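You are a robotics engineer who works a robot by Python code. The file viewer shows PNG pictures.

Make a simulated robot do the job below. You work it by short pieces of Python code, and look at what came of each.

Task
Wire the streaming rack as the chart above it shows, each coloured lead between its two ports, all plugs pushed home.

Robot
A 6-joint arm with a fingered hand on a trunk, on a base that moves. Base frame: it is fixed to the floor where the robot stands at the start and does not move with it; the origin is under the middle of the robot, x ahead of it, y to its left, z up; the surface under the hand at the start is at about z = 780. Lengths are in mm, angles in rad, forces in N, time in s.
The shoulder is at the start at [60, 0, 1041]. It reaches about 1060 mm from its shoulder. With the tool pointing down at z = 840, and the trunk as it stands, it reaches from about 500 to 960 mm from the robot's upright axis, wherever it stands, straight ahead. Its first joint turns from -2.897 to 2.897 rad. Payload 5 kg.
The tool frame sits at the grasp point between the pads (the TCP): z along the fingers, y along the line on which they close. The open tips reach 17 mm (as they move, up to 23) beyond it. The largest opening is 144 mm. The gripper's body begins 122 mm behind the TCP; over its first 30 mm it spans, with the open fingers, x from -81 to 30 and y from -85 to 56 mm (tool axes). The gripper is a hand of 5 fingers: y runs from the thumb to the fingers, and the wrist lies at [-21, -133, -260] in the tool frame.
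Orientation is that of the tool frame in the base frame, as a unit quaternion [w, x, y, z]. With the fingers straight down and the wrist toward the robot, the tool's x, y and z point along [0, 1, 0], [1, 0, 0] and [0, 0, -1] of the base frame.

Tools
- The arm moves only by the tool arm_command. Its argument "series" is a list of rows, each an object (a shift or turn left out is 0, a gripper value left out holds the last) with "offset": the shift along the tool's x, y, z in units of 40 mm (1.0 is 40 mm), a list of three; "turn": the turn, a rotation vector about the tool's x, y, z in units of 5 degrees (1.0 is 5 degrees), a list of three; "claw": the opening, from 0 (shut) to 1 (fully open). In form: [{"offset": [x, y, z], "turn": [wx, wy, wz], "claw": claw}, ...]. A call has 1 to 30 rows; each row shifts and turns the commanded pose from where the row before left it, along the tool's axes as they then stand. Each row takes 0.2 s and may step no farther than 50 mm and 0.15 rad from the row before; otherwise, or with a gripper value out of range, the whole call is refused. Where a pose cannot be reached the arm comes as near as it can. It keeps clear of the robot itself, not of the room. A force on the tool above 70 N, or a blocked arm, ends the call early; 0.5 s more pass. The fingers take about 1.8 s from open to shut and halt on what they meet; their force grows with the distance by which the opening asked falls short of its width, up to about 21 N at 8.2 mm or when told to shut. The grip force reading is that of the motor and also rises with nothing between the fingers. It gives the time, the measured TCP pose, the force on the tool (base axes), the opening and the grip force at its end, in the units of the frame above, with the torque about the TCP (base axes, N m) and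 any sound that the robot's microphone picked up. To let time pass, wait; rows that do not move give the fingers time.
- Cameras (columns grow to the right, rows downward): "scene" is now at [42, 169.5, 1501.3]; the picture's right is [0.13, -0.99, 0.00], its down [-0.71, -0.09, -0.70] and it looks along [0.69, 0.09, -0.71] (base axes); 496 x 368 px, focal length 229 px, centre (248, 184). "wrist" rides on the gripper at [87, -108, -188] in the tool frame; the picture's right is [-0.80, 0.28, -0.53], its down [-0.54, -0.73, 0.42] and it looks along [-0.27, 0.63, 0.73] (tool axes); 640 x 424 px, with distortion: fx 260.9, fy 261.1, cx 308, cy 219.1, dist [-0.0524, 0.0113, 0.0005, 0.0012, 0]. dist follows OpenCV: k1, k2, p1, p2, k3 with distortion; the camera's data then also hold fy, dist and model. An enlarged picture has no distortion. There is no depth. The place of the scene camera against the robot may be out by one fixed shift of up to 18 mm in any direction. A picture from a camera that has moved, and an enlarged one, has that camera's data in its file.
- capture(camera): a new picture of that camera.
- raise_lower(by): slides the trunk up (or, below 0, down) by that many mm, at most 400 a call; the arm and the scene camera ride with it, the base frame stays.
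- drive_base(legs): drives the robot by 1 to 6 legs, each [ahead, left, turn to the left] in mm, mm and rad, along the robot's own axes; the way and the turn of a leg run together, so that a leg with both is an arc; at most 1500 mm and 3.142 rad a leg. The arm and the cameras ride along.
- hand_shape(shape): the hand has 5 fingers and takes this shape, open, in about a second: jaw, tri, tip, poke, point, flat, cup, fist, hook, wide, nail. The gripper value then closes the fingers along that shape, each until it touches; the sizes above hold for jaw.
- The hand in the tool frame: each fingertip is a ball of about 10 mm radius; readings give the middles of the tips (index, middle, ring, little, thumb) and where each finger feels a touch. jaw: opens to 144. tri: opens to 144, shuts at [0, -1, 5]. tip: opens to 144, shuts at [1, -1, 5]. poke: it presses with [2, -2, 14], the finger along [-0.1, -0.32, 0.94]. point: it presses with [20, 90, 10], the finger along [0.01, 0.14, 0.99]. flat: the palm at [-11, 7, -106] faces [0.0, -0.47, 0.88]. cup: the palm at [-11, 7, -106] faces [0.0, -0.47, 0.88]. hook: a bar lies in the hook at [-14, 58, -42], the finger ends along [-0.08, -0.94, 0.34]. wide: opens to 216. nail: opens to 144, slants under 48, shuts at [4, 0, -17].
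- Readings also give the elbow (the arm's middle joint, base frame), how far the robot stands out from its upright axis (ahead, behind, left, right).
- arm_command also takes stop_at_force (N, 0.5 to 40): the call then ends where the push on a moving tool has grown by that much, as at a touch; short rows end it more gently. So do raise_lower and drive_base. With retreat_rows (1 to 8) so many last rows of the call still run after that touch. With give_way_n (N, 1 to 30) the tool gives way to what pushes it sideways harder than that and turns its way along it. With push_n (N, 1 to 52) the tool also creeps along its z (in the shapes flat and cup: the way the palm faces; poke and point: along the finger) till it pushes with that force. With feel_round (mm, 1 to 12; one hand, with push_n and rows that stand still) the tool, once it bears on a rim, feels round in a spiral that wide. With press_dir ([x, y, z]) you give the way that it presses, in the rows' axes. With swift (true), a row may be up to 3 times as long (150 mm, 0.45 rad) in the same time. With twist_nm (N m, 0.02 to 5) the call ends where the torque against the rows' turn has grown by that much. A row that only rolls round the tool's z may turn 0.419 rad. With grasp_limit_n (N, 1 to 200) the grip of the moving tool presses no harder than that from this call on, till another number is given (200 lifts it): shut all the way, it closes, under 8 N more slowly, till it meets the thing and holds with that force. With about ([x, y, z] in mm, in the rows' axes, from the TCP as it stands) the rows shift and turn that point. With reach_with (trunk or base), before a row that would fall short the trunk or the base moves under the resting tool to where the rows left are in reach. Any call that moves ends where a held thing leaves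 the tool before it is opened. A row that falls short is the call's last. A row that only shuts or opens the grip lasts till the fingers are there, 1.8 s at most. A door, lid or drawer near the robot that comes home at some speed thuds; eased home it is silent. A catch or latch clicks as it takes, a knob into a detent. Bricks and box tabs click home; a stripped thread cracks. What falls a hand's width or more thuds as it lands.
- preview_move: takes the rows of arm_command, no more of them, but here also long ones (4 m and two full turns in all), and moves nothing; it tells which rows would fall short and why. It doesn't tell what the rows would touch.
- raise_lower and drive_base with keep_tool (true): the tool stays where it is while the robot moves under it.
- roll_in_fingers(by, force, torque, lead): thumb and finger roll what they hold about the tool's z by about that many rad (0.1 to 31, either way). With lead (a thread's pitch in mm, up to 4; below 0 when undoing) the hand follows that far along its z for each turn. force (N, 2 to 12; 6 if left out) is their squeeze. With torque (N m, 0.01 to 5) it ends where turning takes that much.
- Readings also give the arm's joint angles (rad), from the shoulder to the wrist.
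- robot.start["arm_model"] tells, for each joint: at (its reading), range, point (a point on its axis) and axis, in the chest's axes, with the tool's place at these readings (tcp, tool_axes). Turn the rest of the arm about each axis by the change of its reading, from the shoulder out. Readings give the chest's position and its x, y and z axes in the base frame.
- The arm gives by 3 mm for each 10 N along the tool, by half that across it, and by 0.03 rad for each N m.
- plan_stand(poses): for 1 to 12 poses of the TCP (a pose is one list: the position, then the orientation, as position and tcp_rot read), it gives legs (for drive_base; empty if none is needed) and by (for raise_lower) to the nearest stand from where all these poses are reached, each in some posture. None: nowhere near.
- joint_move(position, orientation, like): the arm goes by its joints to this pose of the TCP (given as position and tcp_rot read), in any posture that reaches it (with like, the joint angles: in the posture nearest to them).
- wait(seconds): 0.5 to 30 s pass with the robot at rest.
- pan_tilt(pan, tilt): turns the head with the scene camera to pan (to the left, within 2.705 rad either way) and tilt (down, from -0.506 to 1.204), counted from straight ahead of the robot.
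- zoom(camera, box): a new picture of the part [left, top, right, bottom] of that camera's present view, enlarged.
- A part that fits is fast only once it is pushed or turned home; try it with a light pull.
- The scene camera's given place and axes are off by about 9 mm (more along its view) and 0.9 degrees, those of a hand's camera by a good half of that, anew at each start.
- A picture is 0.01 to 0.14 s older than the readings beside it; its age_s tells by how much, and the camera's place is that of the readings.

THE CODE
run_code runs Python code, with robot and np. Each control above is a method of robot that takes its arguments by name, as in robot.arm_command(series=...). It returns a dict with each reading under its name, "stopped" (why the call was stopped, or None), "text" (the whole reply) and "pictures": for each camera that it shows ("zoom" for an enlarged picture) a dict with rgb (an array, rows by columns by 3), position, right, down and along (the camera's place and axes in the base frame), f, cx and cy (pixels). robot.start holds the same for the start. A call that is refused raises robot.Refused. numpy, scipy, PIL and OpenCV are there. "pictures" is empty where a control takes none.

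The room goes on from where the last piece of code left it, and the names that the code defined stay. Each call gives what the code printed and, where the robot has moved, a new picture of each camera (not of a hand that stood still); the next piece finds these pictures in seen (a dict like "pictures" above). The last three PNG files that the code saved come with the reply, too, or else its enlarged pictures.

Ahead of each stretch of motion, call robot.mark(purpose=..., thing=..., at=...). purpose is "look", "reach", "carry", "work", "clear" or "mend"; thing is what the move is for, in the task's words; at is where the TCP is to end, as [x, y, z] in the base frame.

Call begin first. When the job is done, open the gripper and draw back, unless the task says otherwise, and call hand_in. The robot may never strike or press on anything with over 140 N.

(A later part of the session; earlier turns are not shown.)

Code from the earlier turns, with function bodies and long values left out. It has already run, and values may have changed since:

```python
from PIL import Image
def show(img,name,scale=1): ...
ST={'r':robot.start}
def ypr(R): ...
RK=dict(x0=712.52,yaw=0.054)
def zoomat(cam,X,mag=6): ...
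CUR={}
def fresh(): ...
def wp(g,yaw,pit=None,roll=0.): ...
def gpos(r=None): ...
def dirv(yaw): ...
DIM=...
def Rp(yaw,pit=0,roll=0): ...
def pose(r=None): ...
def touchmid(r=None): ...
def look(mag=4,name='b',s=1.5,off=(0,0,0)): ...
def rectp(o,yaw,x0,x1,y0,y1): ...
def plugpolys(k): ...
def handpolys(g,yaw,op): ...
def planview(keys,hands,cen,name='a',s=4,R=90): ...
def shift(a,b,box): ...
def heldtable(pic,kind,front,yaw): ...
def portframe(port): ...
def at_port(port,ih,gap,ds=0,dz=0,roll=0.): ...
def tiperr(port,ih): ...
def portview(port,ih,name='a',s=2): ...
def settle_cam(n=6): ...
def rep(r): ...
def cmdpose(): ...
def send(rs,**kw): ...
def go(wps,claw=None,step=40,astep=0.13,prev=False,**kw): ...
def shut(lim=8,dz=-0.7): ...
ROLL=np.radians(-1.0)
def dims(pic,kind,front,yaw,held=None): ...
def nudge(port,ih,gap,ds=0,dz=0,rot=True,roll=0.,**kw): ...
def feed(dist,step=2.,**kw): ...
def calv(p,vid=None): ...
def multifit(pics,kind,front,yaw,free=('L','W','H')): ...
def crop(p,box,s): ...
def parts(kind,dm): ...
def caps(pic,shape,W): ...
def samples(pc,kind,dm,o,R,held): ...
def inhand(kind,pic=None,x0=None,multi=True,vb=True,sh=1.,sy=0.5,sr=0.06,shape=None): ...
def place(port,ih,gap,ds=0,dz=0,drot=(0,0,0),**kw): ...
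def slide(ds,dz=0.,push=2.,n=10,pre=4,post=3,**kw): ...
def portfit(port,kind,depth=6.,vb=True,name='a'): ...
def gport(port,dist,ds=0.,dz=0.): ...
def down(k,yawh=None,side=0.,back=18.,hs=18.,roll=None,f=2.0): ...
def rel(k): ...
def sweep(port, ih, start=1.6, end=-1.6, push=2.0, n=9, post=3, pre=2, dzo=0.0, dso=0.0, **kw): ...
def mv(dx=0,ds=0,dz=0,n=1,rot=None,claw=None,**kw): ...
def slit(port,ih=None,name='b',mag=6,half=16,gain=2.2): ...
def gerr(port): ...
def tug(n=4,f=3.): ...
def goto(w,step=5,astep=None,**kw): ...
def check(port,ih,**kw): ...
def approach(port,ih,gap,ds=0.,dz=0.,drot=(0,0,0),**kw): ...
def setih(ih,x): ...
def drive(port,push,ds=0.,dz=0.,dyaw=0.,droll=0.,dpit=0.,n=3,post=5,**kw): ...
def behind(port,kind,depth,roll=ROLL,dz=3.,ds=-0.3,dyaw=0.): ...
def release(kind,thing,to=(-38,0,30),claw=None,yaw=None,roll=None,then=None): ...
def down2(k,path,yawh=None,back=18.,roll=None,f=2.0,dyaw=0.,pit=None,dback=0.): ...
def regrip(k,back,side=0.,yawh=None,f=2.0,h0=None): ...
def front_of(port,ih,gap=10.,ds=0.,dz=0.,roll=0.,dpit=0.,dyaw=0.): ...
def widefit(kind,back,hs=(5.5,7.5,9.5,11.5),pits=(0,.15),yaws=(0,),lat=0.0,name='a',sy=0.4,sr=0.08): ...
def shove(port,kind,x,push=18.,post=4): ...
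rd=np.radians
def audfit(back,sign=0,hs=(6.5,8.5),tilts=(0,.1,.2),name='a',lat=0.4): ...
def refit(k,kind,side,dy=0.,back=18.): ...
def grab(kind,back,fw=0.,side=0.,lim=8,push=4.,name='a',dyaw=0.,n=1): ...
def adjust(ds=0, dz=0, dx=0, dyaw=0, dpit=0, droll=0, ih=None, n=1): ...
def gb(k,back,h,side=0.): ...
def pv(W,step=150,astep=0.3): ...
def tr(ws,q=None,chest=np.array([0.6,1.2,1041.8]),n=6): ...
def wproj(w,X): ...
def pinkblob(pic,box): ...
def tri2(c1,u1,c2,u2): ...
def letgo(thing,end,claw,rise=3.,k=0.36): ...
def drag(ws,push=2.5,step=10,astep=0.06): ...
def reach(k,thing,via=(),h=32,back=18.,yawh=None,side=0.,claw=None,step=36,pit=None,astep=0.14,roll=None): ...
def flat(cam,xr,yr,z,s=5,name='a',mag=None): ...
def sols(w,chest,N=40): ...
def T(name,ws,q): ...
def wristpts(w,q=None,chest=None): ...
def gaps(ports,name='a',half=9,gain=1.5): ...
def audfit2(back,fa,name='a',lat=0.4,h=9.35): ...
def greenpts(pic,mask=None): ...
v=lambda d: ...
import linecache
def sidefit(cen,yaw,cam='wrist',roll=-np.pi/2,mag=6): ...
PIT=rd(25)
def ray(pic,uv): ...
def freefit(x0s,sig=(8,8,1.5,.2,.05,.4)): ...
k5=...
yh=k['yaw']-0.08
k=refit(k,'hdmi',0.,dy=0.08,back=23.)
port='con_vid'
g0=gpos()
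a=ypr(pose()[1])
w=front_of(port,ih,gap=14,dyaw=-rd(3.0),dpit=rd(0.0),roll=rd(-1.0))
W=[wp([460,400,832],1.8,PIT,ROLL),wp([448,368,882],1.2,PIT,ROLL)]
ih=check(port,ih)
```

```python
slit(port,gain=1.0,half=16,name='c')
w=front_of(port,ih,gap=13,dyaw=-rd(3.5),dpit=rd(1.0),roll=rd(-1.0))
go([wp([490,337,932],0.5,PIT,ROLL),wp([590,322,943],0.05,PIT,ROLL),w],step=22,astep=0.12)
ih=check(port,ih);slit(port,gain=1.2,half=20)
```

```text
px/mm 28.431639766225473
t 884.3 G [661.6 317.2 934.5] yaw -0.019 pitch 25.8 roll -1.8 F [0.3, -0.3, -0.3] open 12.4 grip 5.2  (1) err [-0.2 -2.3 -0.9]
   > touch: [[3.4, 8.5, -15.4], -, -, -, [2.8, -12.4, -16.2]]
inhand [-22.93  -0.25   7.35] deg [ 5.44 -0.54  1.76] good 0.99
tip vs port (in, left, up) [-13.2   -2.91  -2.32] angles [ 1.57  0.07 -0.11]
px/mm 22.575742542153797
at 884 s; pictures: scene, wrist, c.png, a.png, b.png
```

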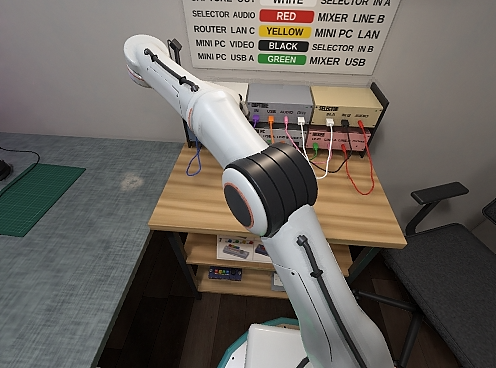

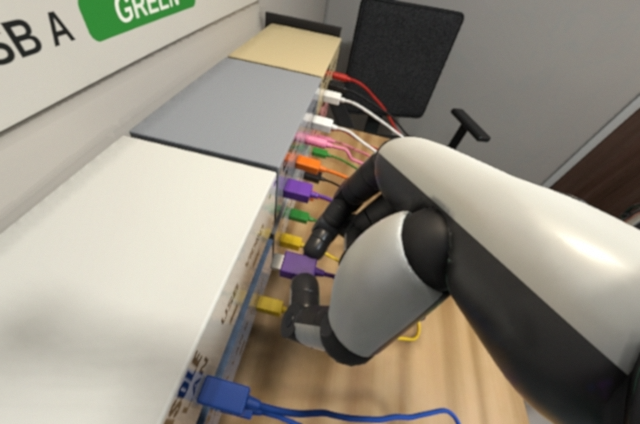

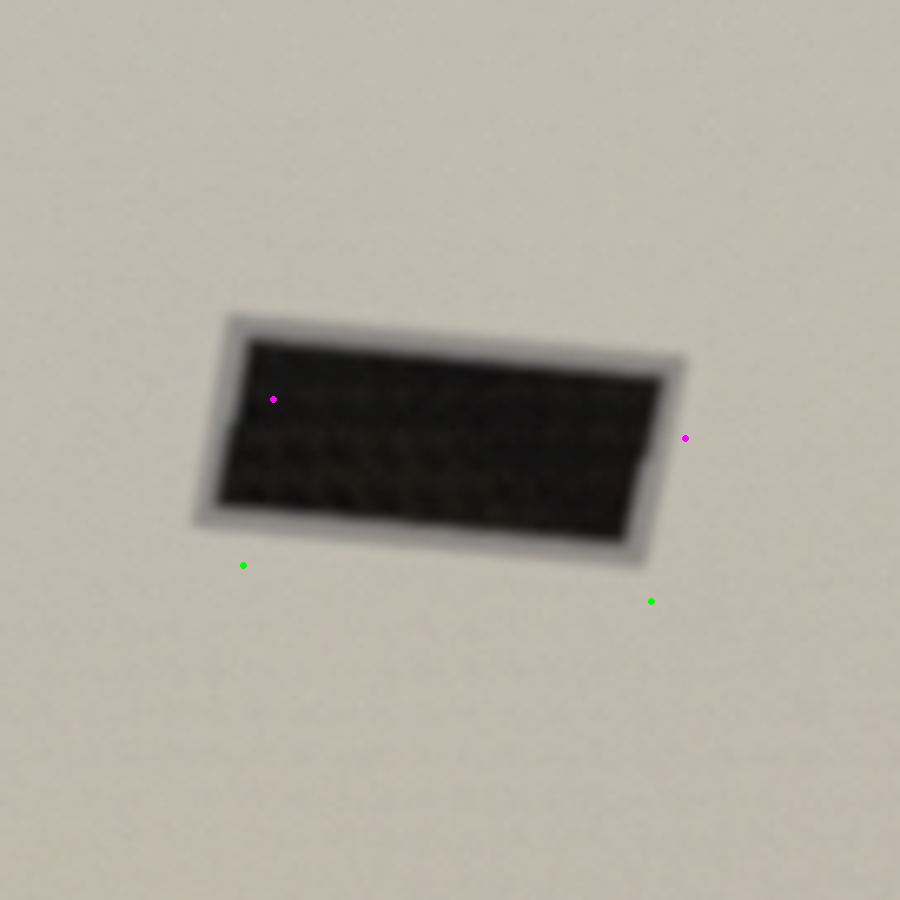

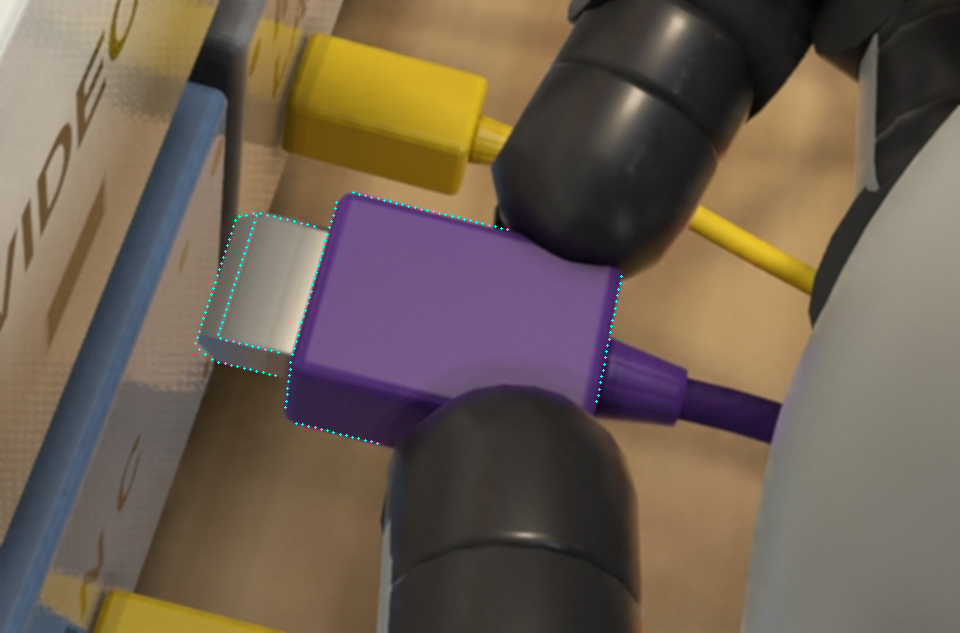

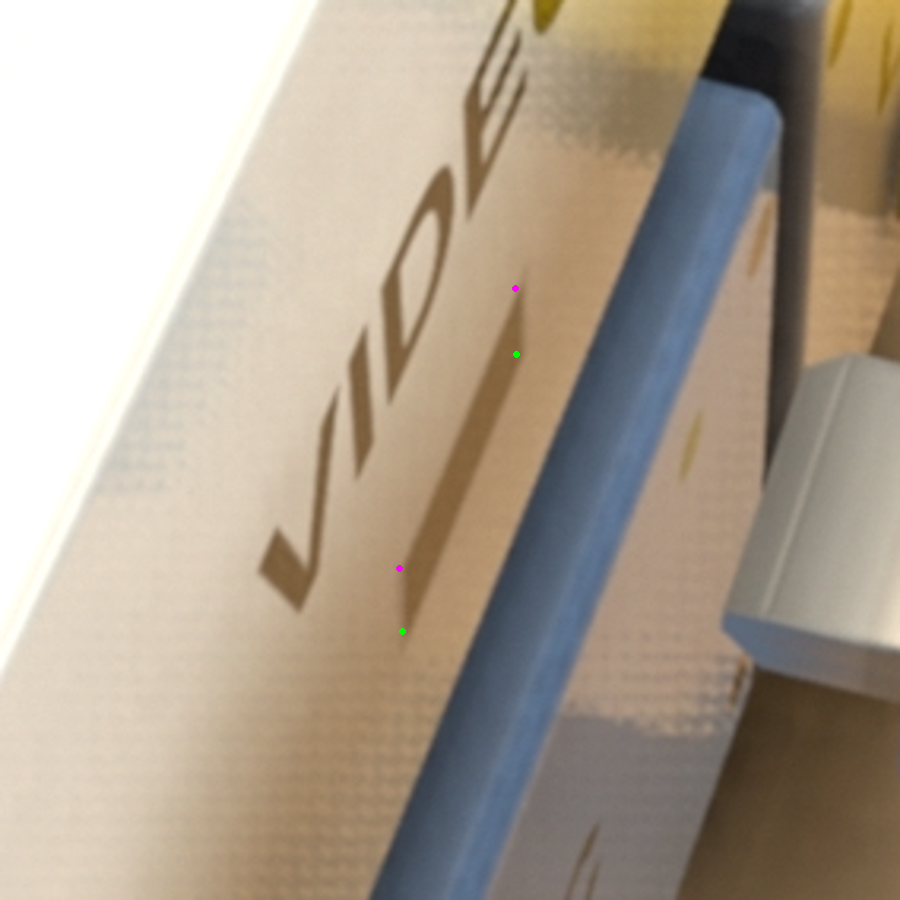

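```python
adjust(dx=9.8,ds=2.0,dz=1.4,dyaw=-rd(1.3),dpit=0,droll=0,ih=ih,n=2)
ih=check(port,ih);slit(port,gain=1.2,half=16)
```

```text
t 885.0 G [671.4 320.5 934.2] yaw -0.036 pitch 25.7 roll -1.9 F [0.5, 0.4, -0.2] open 12.4 grip 5.3  (1) err [-0.  -2.2 -2.6]
   > touch: [[4.2, 7.8, -14.7], -, -, -, [3.3, -11.9, -16.2]]
inhand [-22.88  -0.15   7.8 ] deg [5.42 0.4  1.93] good 0.99
tip vs port (in, left, up) [-3.19 -0.71 -2.57] angles [ 0.58  0.94 -0.04]
px/mm 28.20004529317317
at 885 s; pictures: scene, wrist, a.png, b.png
```

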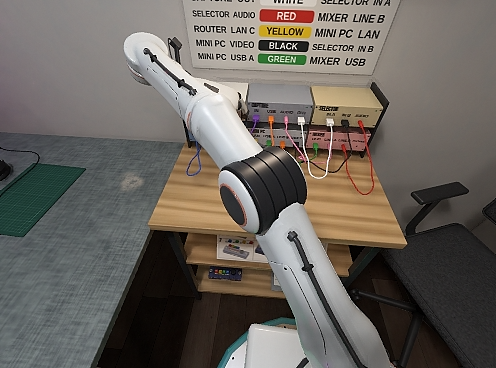

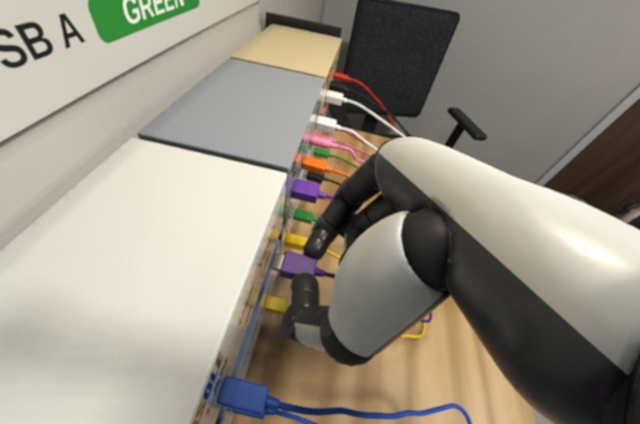

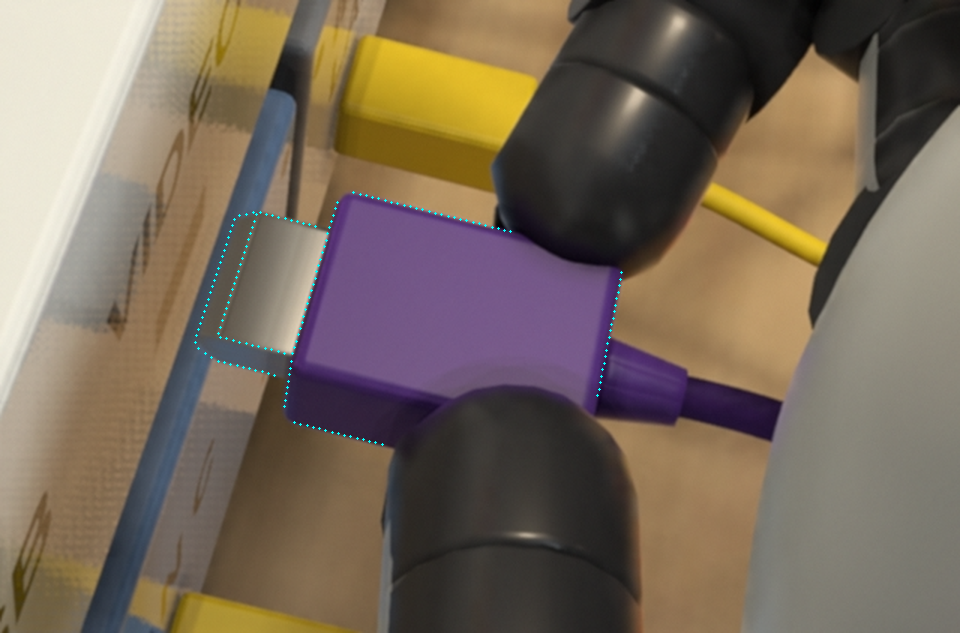

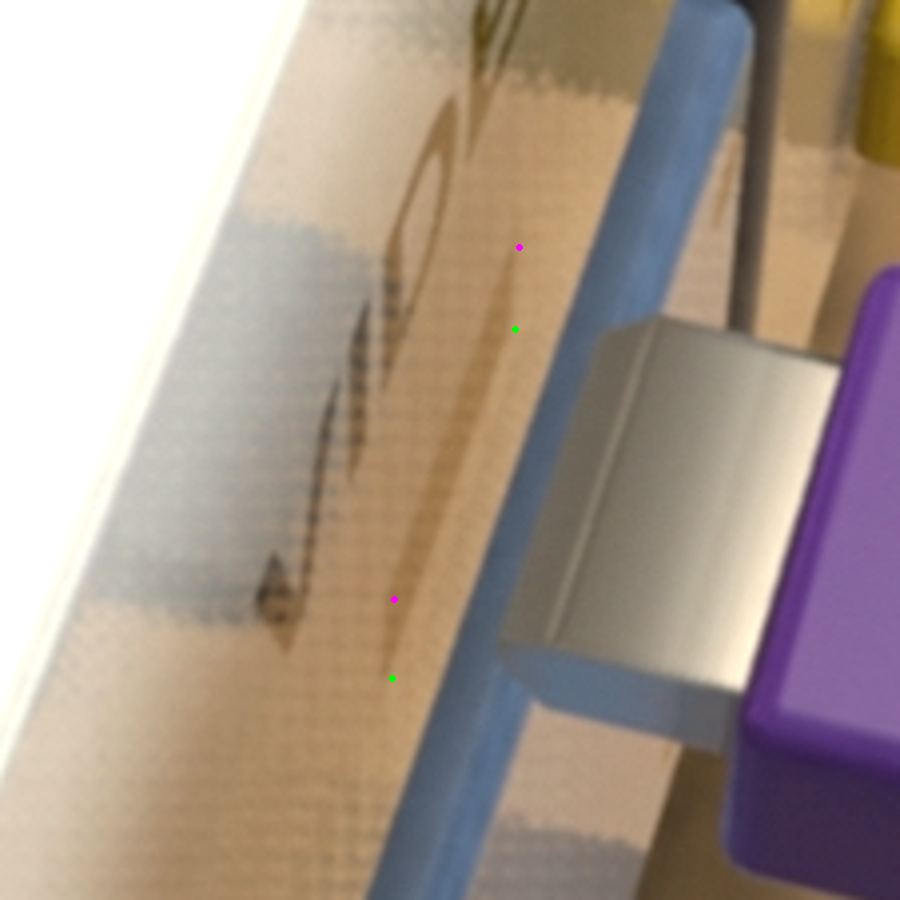

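```python
robot.mark(purpose='work',thing='purple plug into console VIDEO',at=[float(x) for x in pose()[0]+dirv(RK['yaw'])*12])
r=drive(port,3.5,ds=-0.3,dz=0.6,post=6)
fresh();tiperr(port,ih);x=portfit(port,'hdmi',2.);slit(port,gain=1.4,half=16)
```

```text
t 887.3 G [677.9 320.2 937.1] yaw -0.035 pitch 26.0 roll -1.8 F [-2.5, 0.0, 0.6] open 12.4 grip 7.9  (1) err 
   > mean force: [-1.3, -0.27, -0.24]
   > touch: [[3.0, 7.3, -15.1], -, -, -, [2.1, -11.8, -17.5]]
tip vs port (in, left, up) [ 3.32 -1.32  0.5 ] angles [0.65 1.21 0.02]
in port: depth 2.6 of 9.3, left -1.0 up 0.1 deg [1.2  0.13 0.01] good 1.00
px/mm 28.147501171450987
at 887 s; pictures: scene, wrist, a.png, b.png
```

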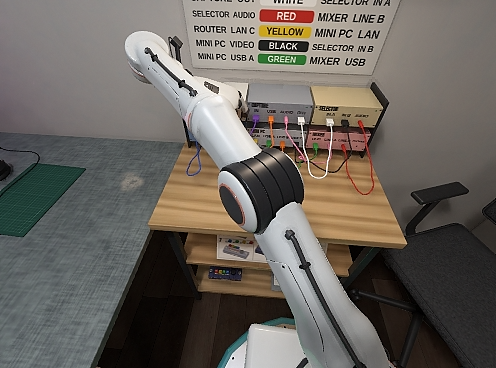

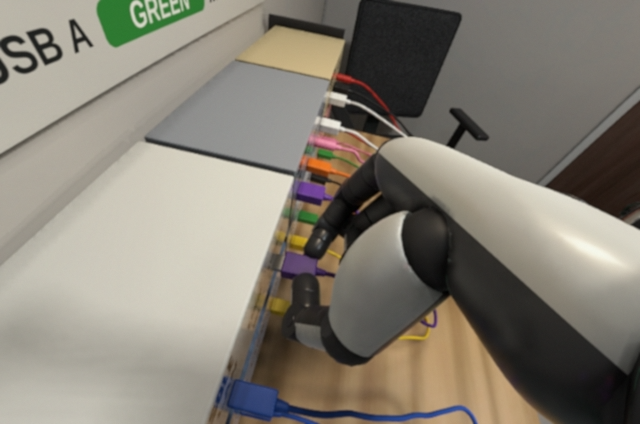

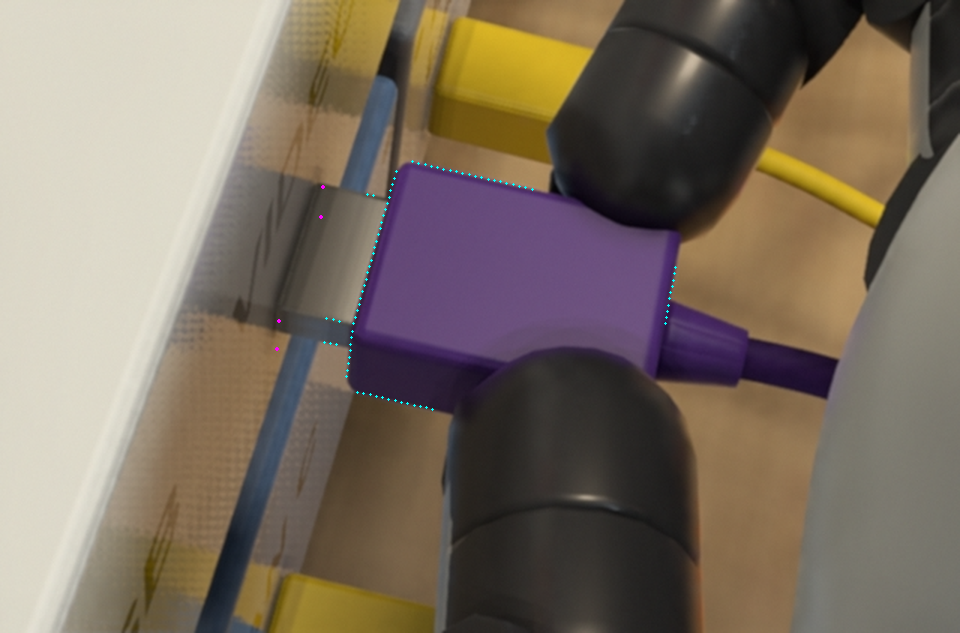

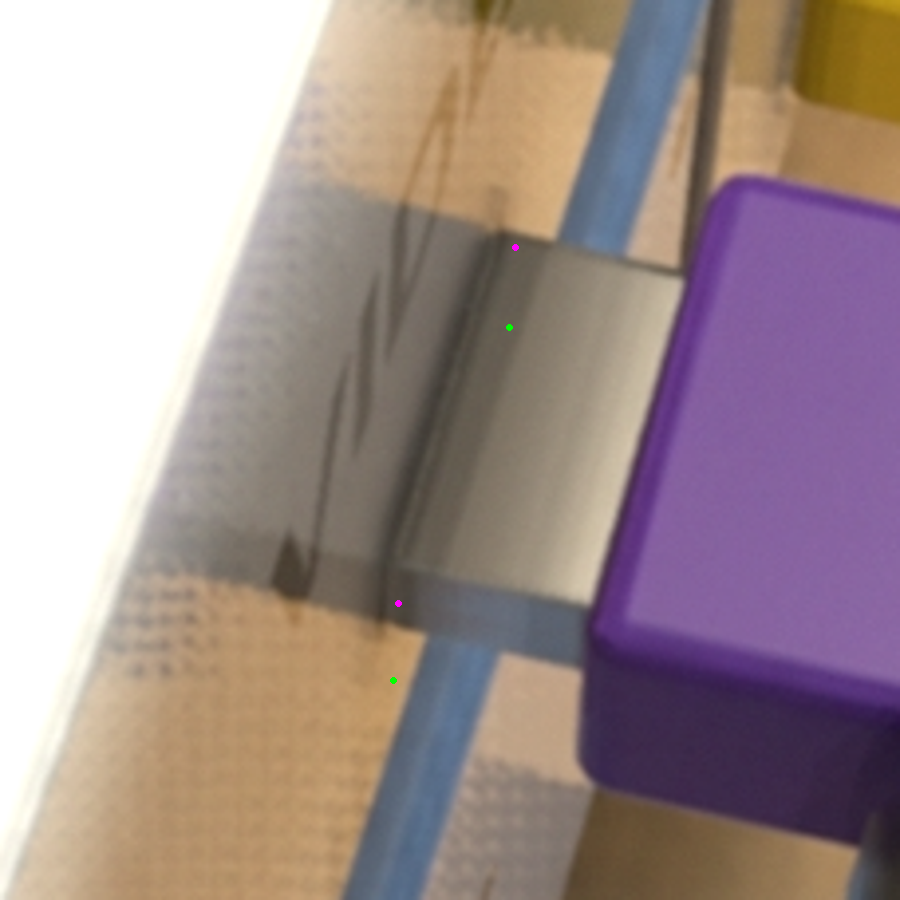

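```python
r=drive(port,10,ds=0.6,dz=-0.2,n=1,post=6,grasp_limit_n=16)
x=portfit(port,'hdmi',5.);print(ST['r']['torque'])
```

```text
t 889.2 G [681.3 322.1 937.5] yaw -0.037 pitch 26.0 roll -1.8 F [-7.9, -2.4, 1.0] open 12.5 grip 16.1  (1) err 
   > mean force: [-6.11, -0.99, 0.67]
   > touch: [[1.9, 7.9, -12.6], -, -, -, [1.1, -12.1, -14.6]]
in port: depth 5.1 of 9.3, left -0.5 up -0.1 deg [-0.07 -0.4  -0.01] good 0.97
[0.01, -0.11, -0.05]
at 889 s; pictures: scene, wrist, a.png
```

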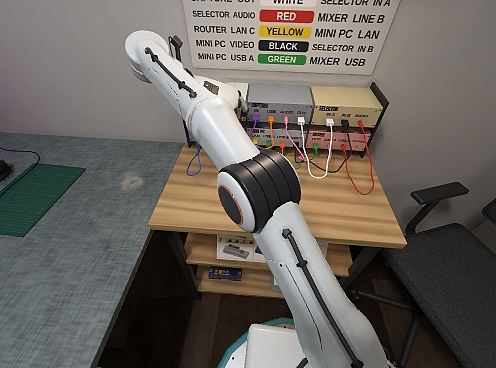

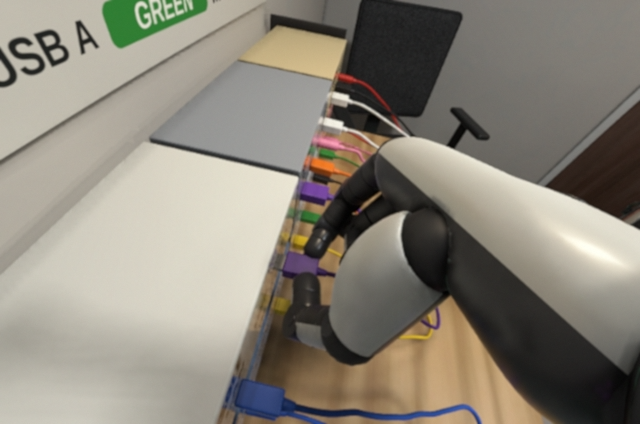

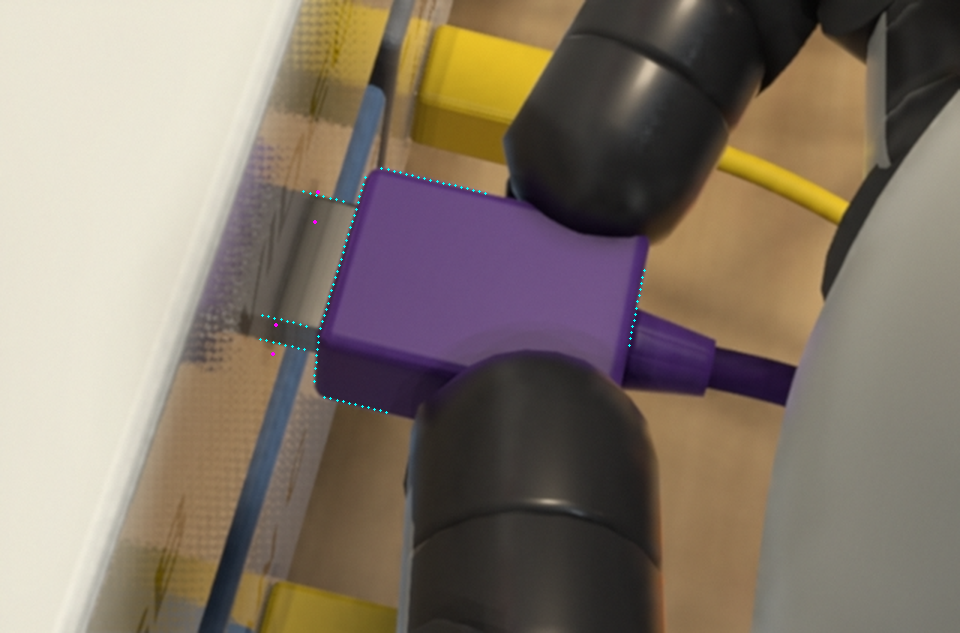

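```python
r=drive(port,17,ds=0.3,dz=0.0,n=1,post=9,grasp_limit_n=200)
x=portfit(port,'hdmi',8.);print(ST['r']['torque'])
gaps(['con_vid','con_lan','rt_a','rt_c','cap_in','pc_lan'],name='b')
```

```text
t 891.6 G [688.4 322.7 935.9] yaw -0.042 pitch 26.1 roll -1.6 F [-14.4, -3.3, 0.3] open 12.7 grip 20.9  (1) err 
   > mean force: [-11.36, -2.87, 0.16]
   > touch: [[0.5, 9.1, -12.2], -, -, -, [-1.7, -11.5, -14.1]]
   > heard: snap
in port: depth 10.1 of 9.3, left -0.4 up -1.0 deg [0.81 1.18 0.06] good 1.00
[0.03, -0.22, -0.03]
at 892 s; pictures: scene, wrist, a.png, b.png
```

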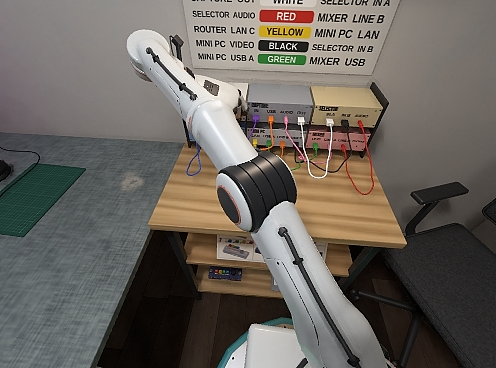

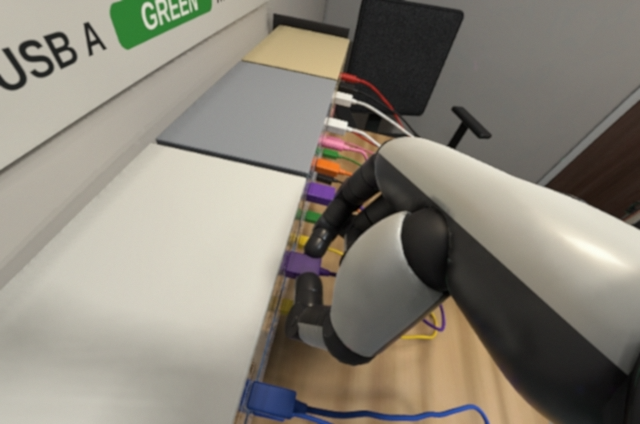

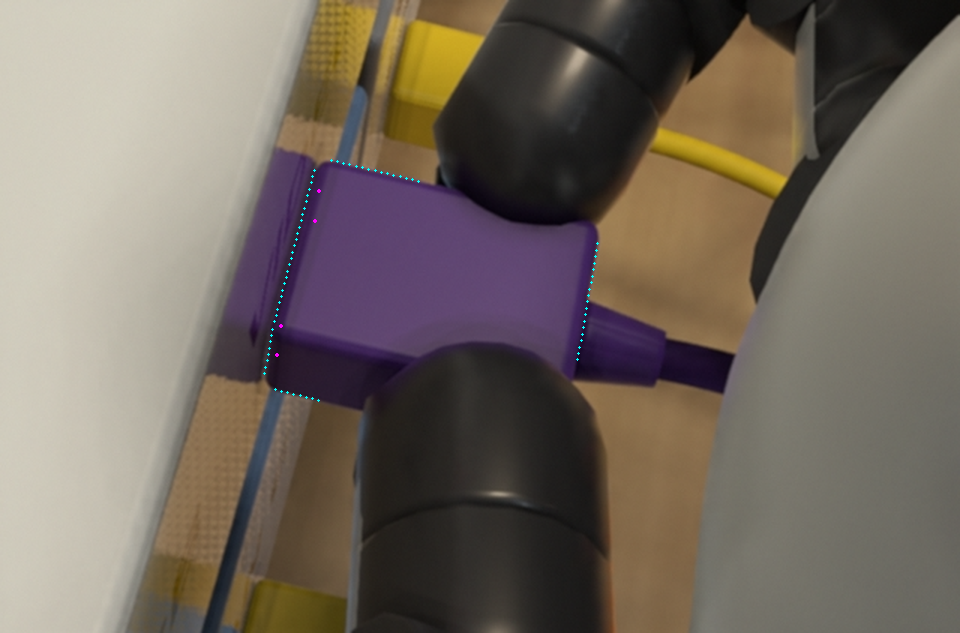

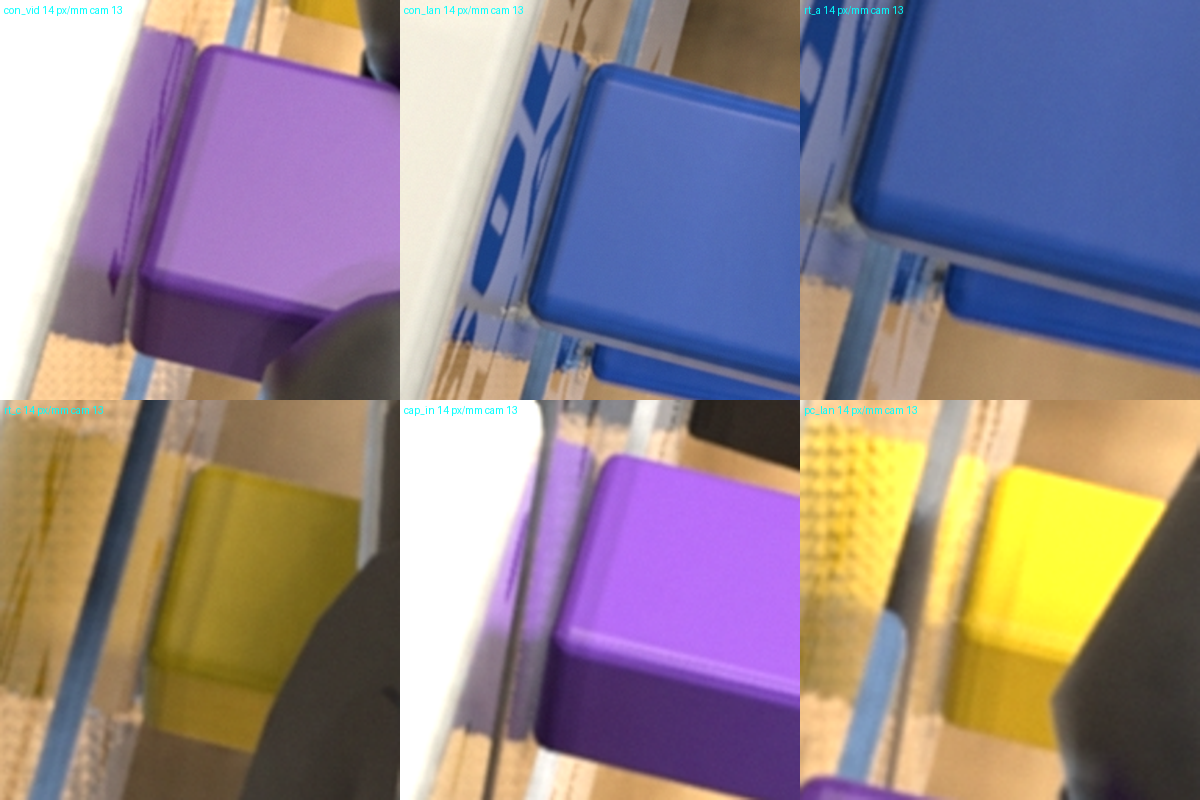

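```python
gaps(['rt_a','con_lan'],name='a',half=9,gain=1.7)
im=Image.open('a.png');im=im.resize((im.width*2,im.height*2),Image.BICUBIC);im.save('a.png')
gaps(['pc_a','pc_b','pc_vid','cap_usb','cap_aud','cap_out','sel_a','sel_b','sel_aud'],name='b')
print(DIM, {p:np.round(portframe(p)[0],1) for p in ['rt_a','con_lan','rt_b']})
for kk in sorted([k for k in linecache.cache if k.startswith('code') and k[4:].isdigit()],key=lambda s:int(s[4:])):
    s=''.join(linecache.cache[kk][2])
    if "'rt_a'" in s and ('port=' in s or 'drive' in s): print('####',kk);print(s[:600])
```

```text
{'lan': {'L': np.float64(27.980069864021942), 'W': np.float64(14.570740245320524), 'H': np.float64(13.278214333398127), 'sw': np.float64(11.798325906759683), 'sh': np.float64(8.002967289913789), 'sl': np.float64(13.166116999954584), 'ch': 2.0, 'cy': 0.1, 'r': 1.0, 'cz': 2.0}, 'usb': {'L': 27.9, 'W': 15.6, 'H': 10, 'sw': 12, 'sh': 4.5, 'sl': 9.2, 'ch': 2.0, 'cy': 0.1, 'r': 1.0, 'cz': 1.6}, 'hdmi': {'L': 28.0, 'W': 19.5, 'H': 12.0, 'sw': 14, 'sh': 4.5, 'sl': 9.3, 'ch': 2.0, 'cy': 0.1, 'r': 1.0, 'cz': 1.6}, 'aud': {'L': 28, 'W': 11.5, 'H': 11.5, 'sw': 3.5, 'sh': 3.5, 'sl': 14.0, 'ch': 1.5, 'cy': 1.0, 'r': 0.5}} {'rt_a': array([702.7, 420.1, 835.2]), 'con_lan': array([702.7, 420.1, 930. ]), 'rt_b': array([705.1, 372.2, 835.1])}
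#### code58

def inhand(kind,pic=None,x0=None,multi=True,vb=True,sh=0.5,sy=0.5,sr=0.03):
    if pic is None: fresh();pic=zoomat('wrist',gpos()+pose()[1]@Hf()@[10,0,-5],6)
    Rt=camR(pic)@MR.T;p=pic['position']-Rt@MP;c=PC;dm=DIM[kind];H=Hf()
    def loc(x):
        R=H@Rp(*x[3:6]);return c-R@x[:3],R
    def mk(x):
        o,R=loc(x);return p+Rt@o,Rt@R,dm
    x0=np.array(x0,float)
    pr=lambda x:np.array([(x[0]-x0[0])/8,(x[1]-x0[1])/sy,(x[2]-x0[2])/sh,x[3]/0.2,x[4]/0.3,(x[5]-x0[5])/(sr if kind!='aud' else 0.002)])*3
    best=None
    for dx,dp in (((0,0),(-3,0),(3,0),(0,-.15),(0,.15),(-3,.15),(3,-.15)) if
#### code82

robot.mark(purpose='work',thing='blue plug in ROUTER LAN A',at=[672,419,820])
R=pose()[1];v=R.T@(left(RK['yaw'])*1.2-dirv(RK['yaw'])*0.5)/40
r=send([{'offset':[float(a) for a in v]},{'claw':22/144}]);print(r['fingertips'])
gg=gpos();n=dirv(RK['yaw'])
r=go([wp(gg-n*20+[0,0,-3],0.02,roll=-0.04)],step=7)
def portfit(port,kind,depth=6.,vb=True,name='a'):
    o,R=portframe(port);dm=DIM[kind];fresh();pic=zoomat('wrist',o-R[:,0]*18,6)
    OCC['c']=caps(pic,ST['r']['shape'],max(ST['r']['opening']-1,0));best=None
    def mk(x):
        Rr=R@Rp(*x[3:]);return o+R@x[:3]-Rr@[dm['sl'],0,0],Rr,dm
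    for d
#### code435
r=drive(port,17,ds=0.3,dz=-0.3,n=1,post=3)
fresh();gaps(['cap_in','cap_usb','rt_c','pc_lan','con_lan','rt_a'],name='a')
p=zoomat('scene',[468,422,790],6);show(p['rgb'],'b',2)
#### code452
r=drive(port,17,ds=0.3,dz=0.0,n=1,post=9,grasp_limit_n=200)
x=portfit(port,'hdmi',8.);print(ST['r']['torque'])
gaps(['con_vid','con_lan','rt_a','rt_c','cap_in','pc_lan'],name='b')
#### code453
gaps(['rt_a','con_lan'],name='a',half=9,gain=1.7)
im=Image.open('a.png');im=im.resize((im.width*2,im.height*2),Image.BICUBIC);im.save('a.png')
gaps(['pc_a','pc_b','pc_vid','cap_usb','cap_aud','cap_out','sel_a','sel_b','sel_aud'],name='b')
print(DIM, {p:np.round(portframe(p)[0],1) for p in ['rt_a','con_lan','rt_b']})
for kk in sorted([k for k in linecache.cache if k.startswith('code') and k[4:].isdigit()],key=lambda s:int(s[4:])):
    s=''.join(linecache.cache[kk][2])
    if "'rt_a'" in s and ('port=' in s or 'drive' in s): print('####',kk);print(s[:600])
at 892 s; pictures: a.png, b.png
```

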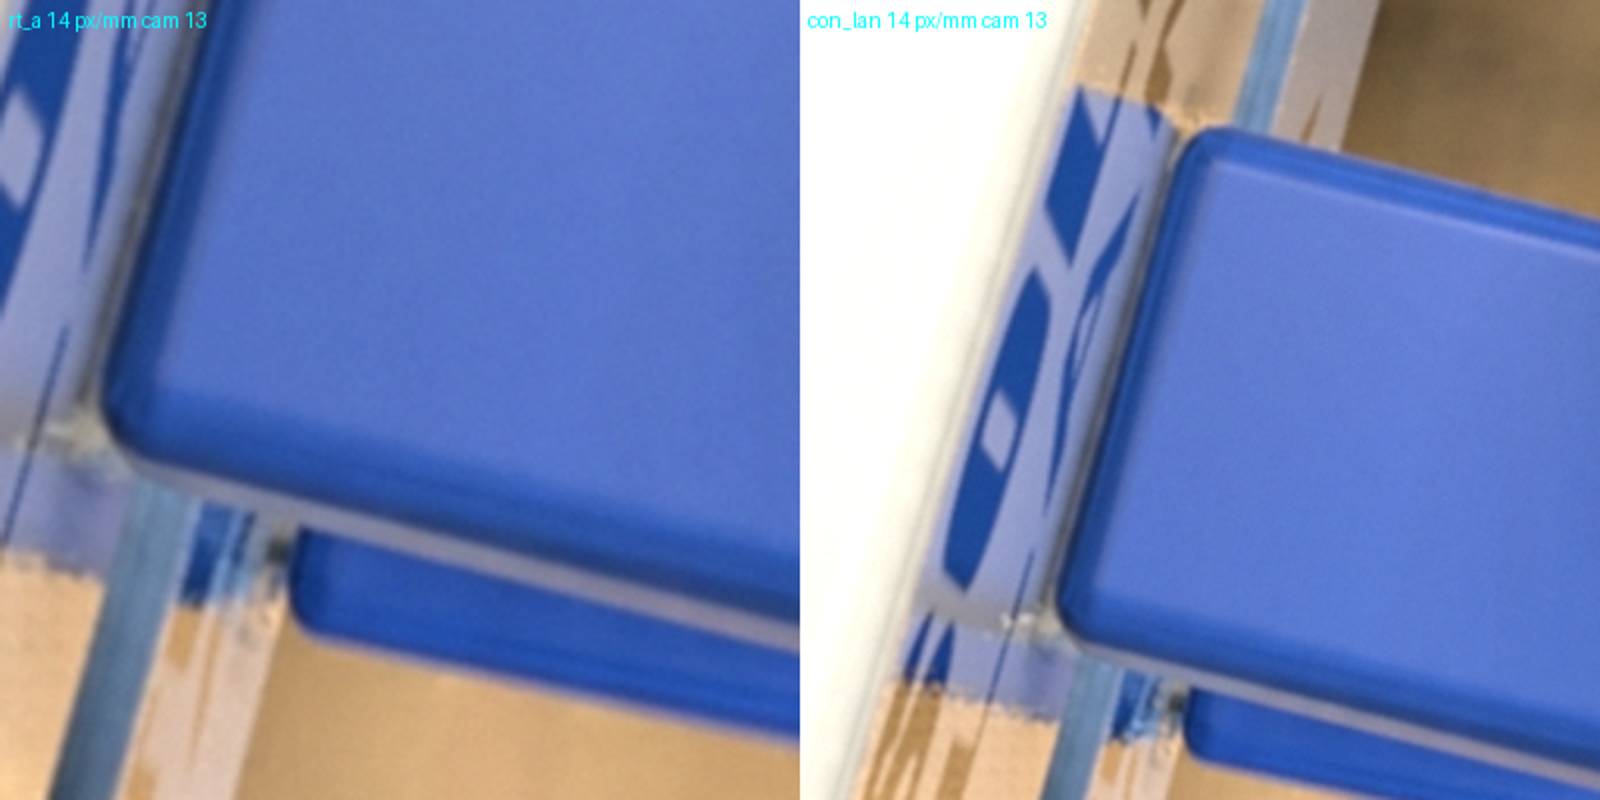

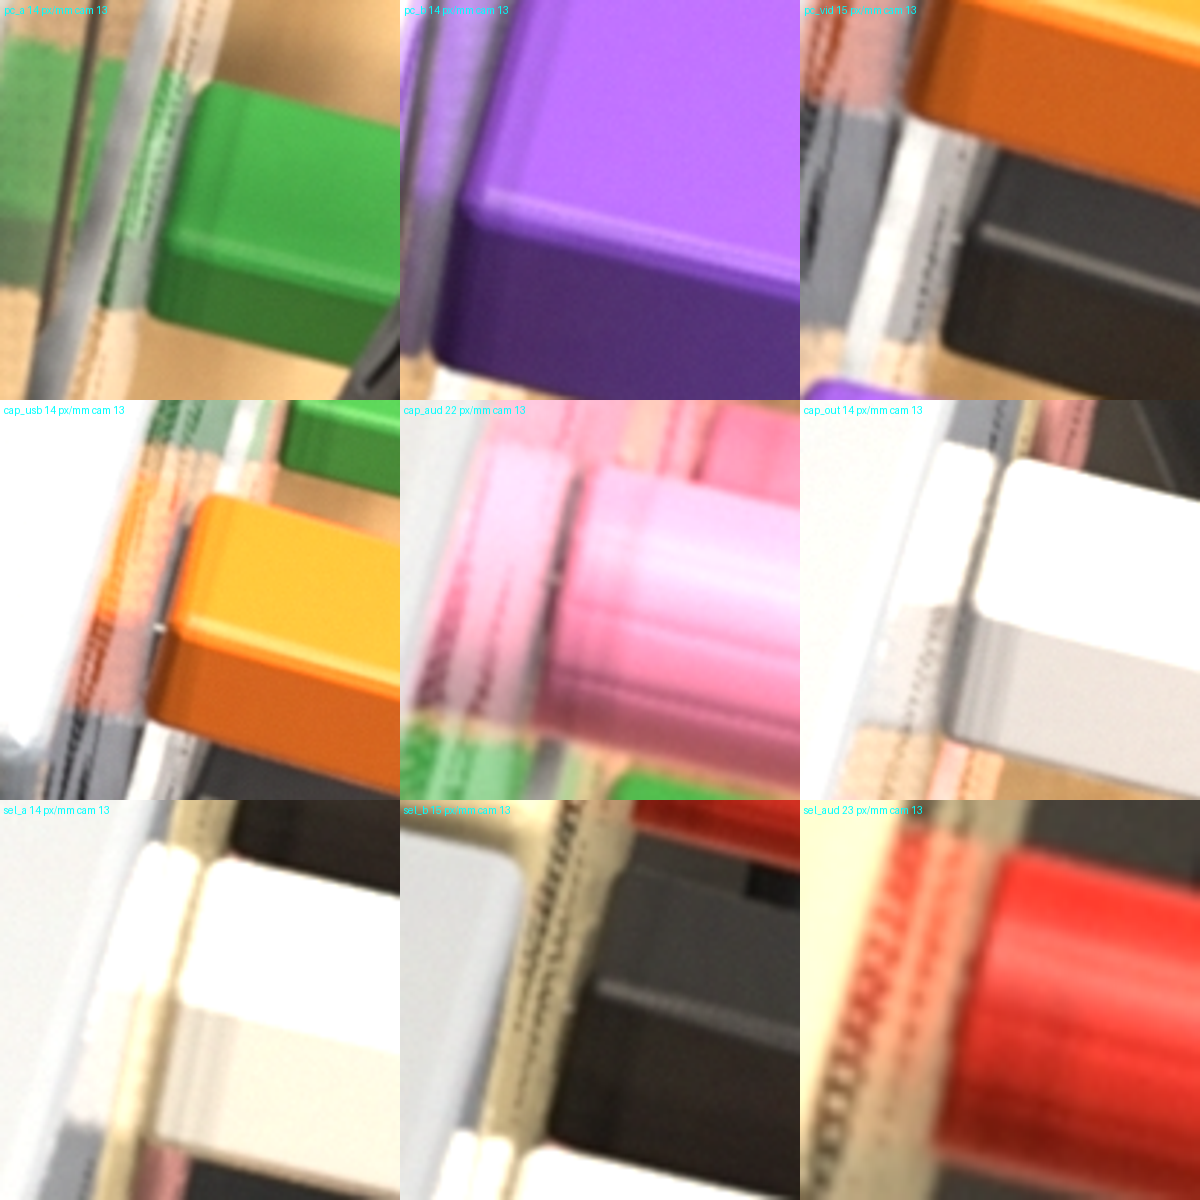

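```python
g0,a=letgo('purple plug',[520,320,1000],27,rise=4.)
Rr=Rp(RK['yaw'])
go([wp(g0+Rr@[-4,0,14],a[0],a[1],a[2]),wp(g0+Rr@[-38,0,36],0.0,PIT,ROLL)],step=16,claw=27)
gaps(['con_vid','con_lan','rt_a','rt_c','cap_in','pc_lan'],name='a')
W=[wp([570,325,1000],0.25,PIT,ROLL),wp([470,330,1010],0.7,PIT,ROLL)]
pv(W,step=35,astep=0.12)
```

```text
t 893.7 G [689.3 321.8 939.2] yaw -0.039 pitch 26.0 roll -1.7 F [0.3, 0.4, 0.7] open 28.2 grip 0.1  (1) err [ 5.6 -0.7 -0.7]
t 895.2 G [650.9 320.2 977.7] yaw -0.002 pitch 24.8 roll -0.9 F [0.2, -0.5, 0.2] open 28.2 grip 0.2  (1) err [-0.4  0.3  2.5]
8 every row is in reach
at 895 s; pictures: scene, wrist, a.png
```

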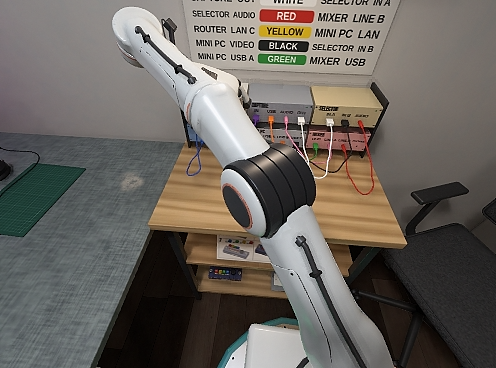

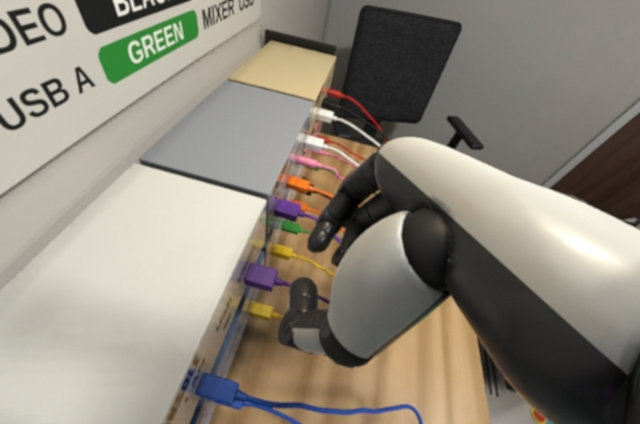

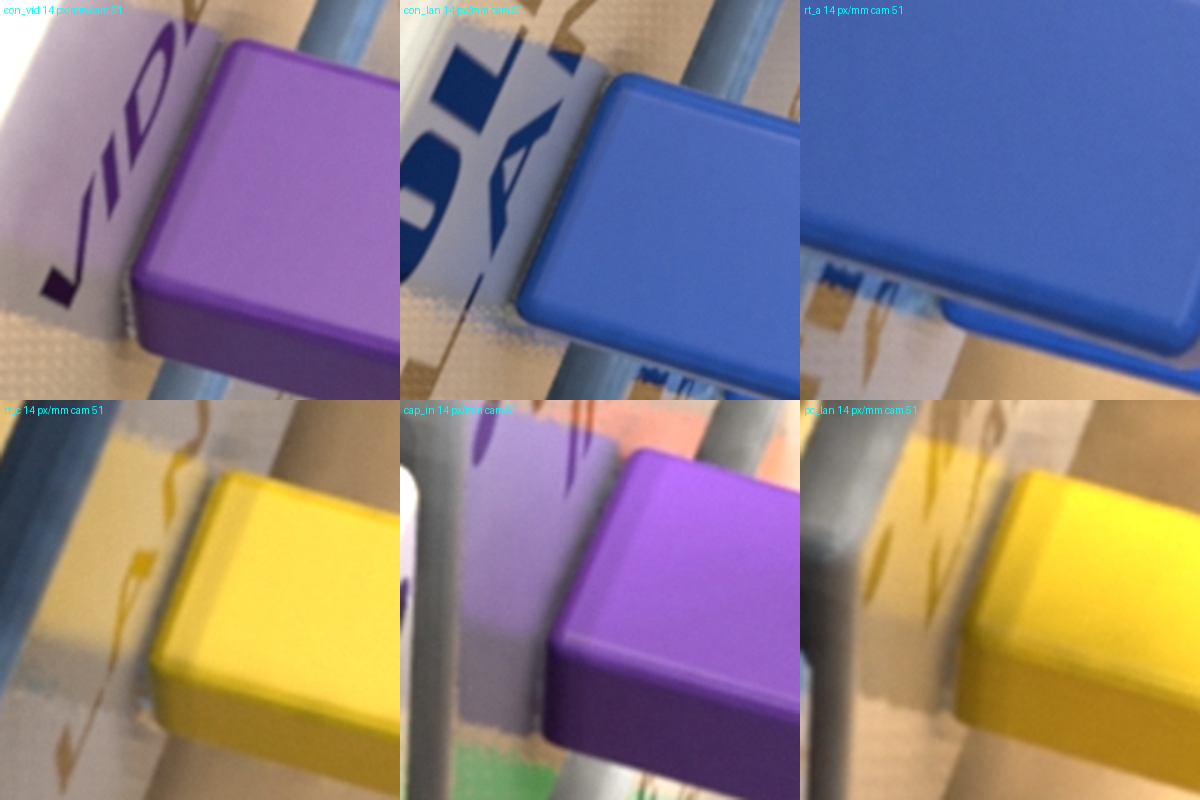

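```python
gaps(['pc_a','pc_b','pc_vid','mx_usb','mx_a','mx_b'],name='a')
robot.mark(purpose='clear',thing='streaming rack',at=[float(x) for x in W[-1][0]])
go(W,step=32,astep=0.12,claw=60)
fresh();show(CUR['wrist']['rgb'],'b',2)
p=zoomat('scene',[700,180,880],2.2);show(p['rgb'],'c',2.5)
```

```text
t 897.3 G [ 468.4  331.  1012.5] yaw 0.698 pitch 24.9 roll -1.3 F [0.2, 0.0, -0.2] open 59.2 grip 0.1  (1) err [-1.6  0.9  2.5]
at 897 s; pictures: scene, wrist, a.png, b.png, c.png
```

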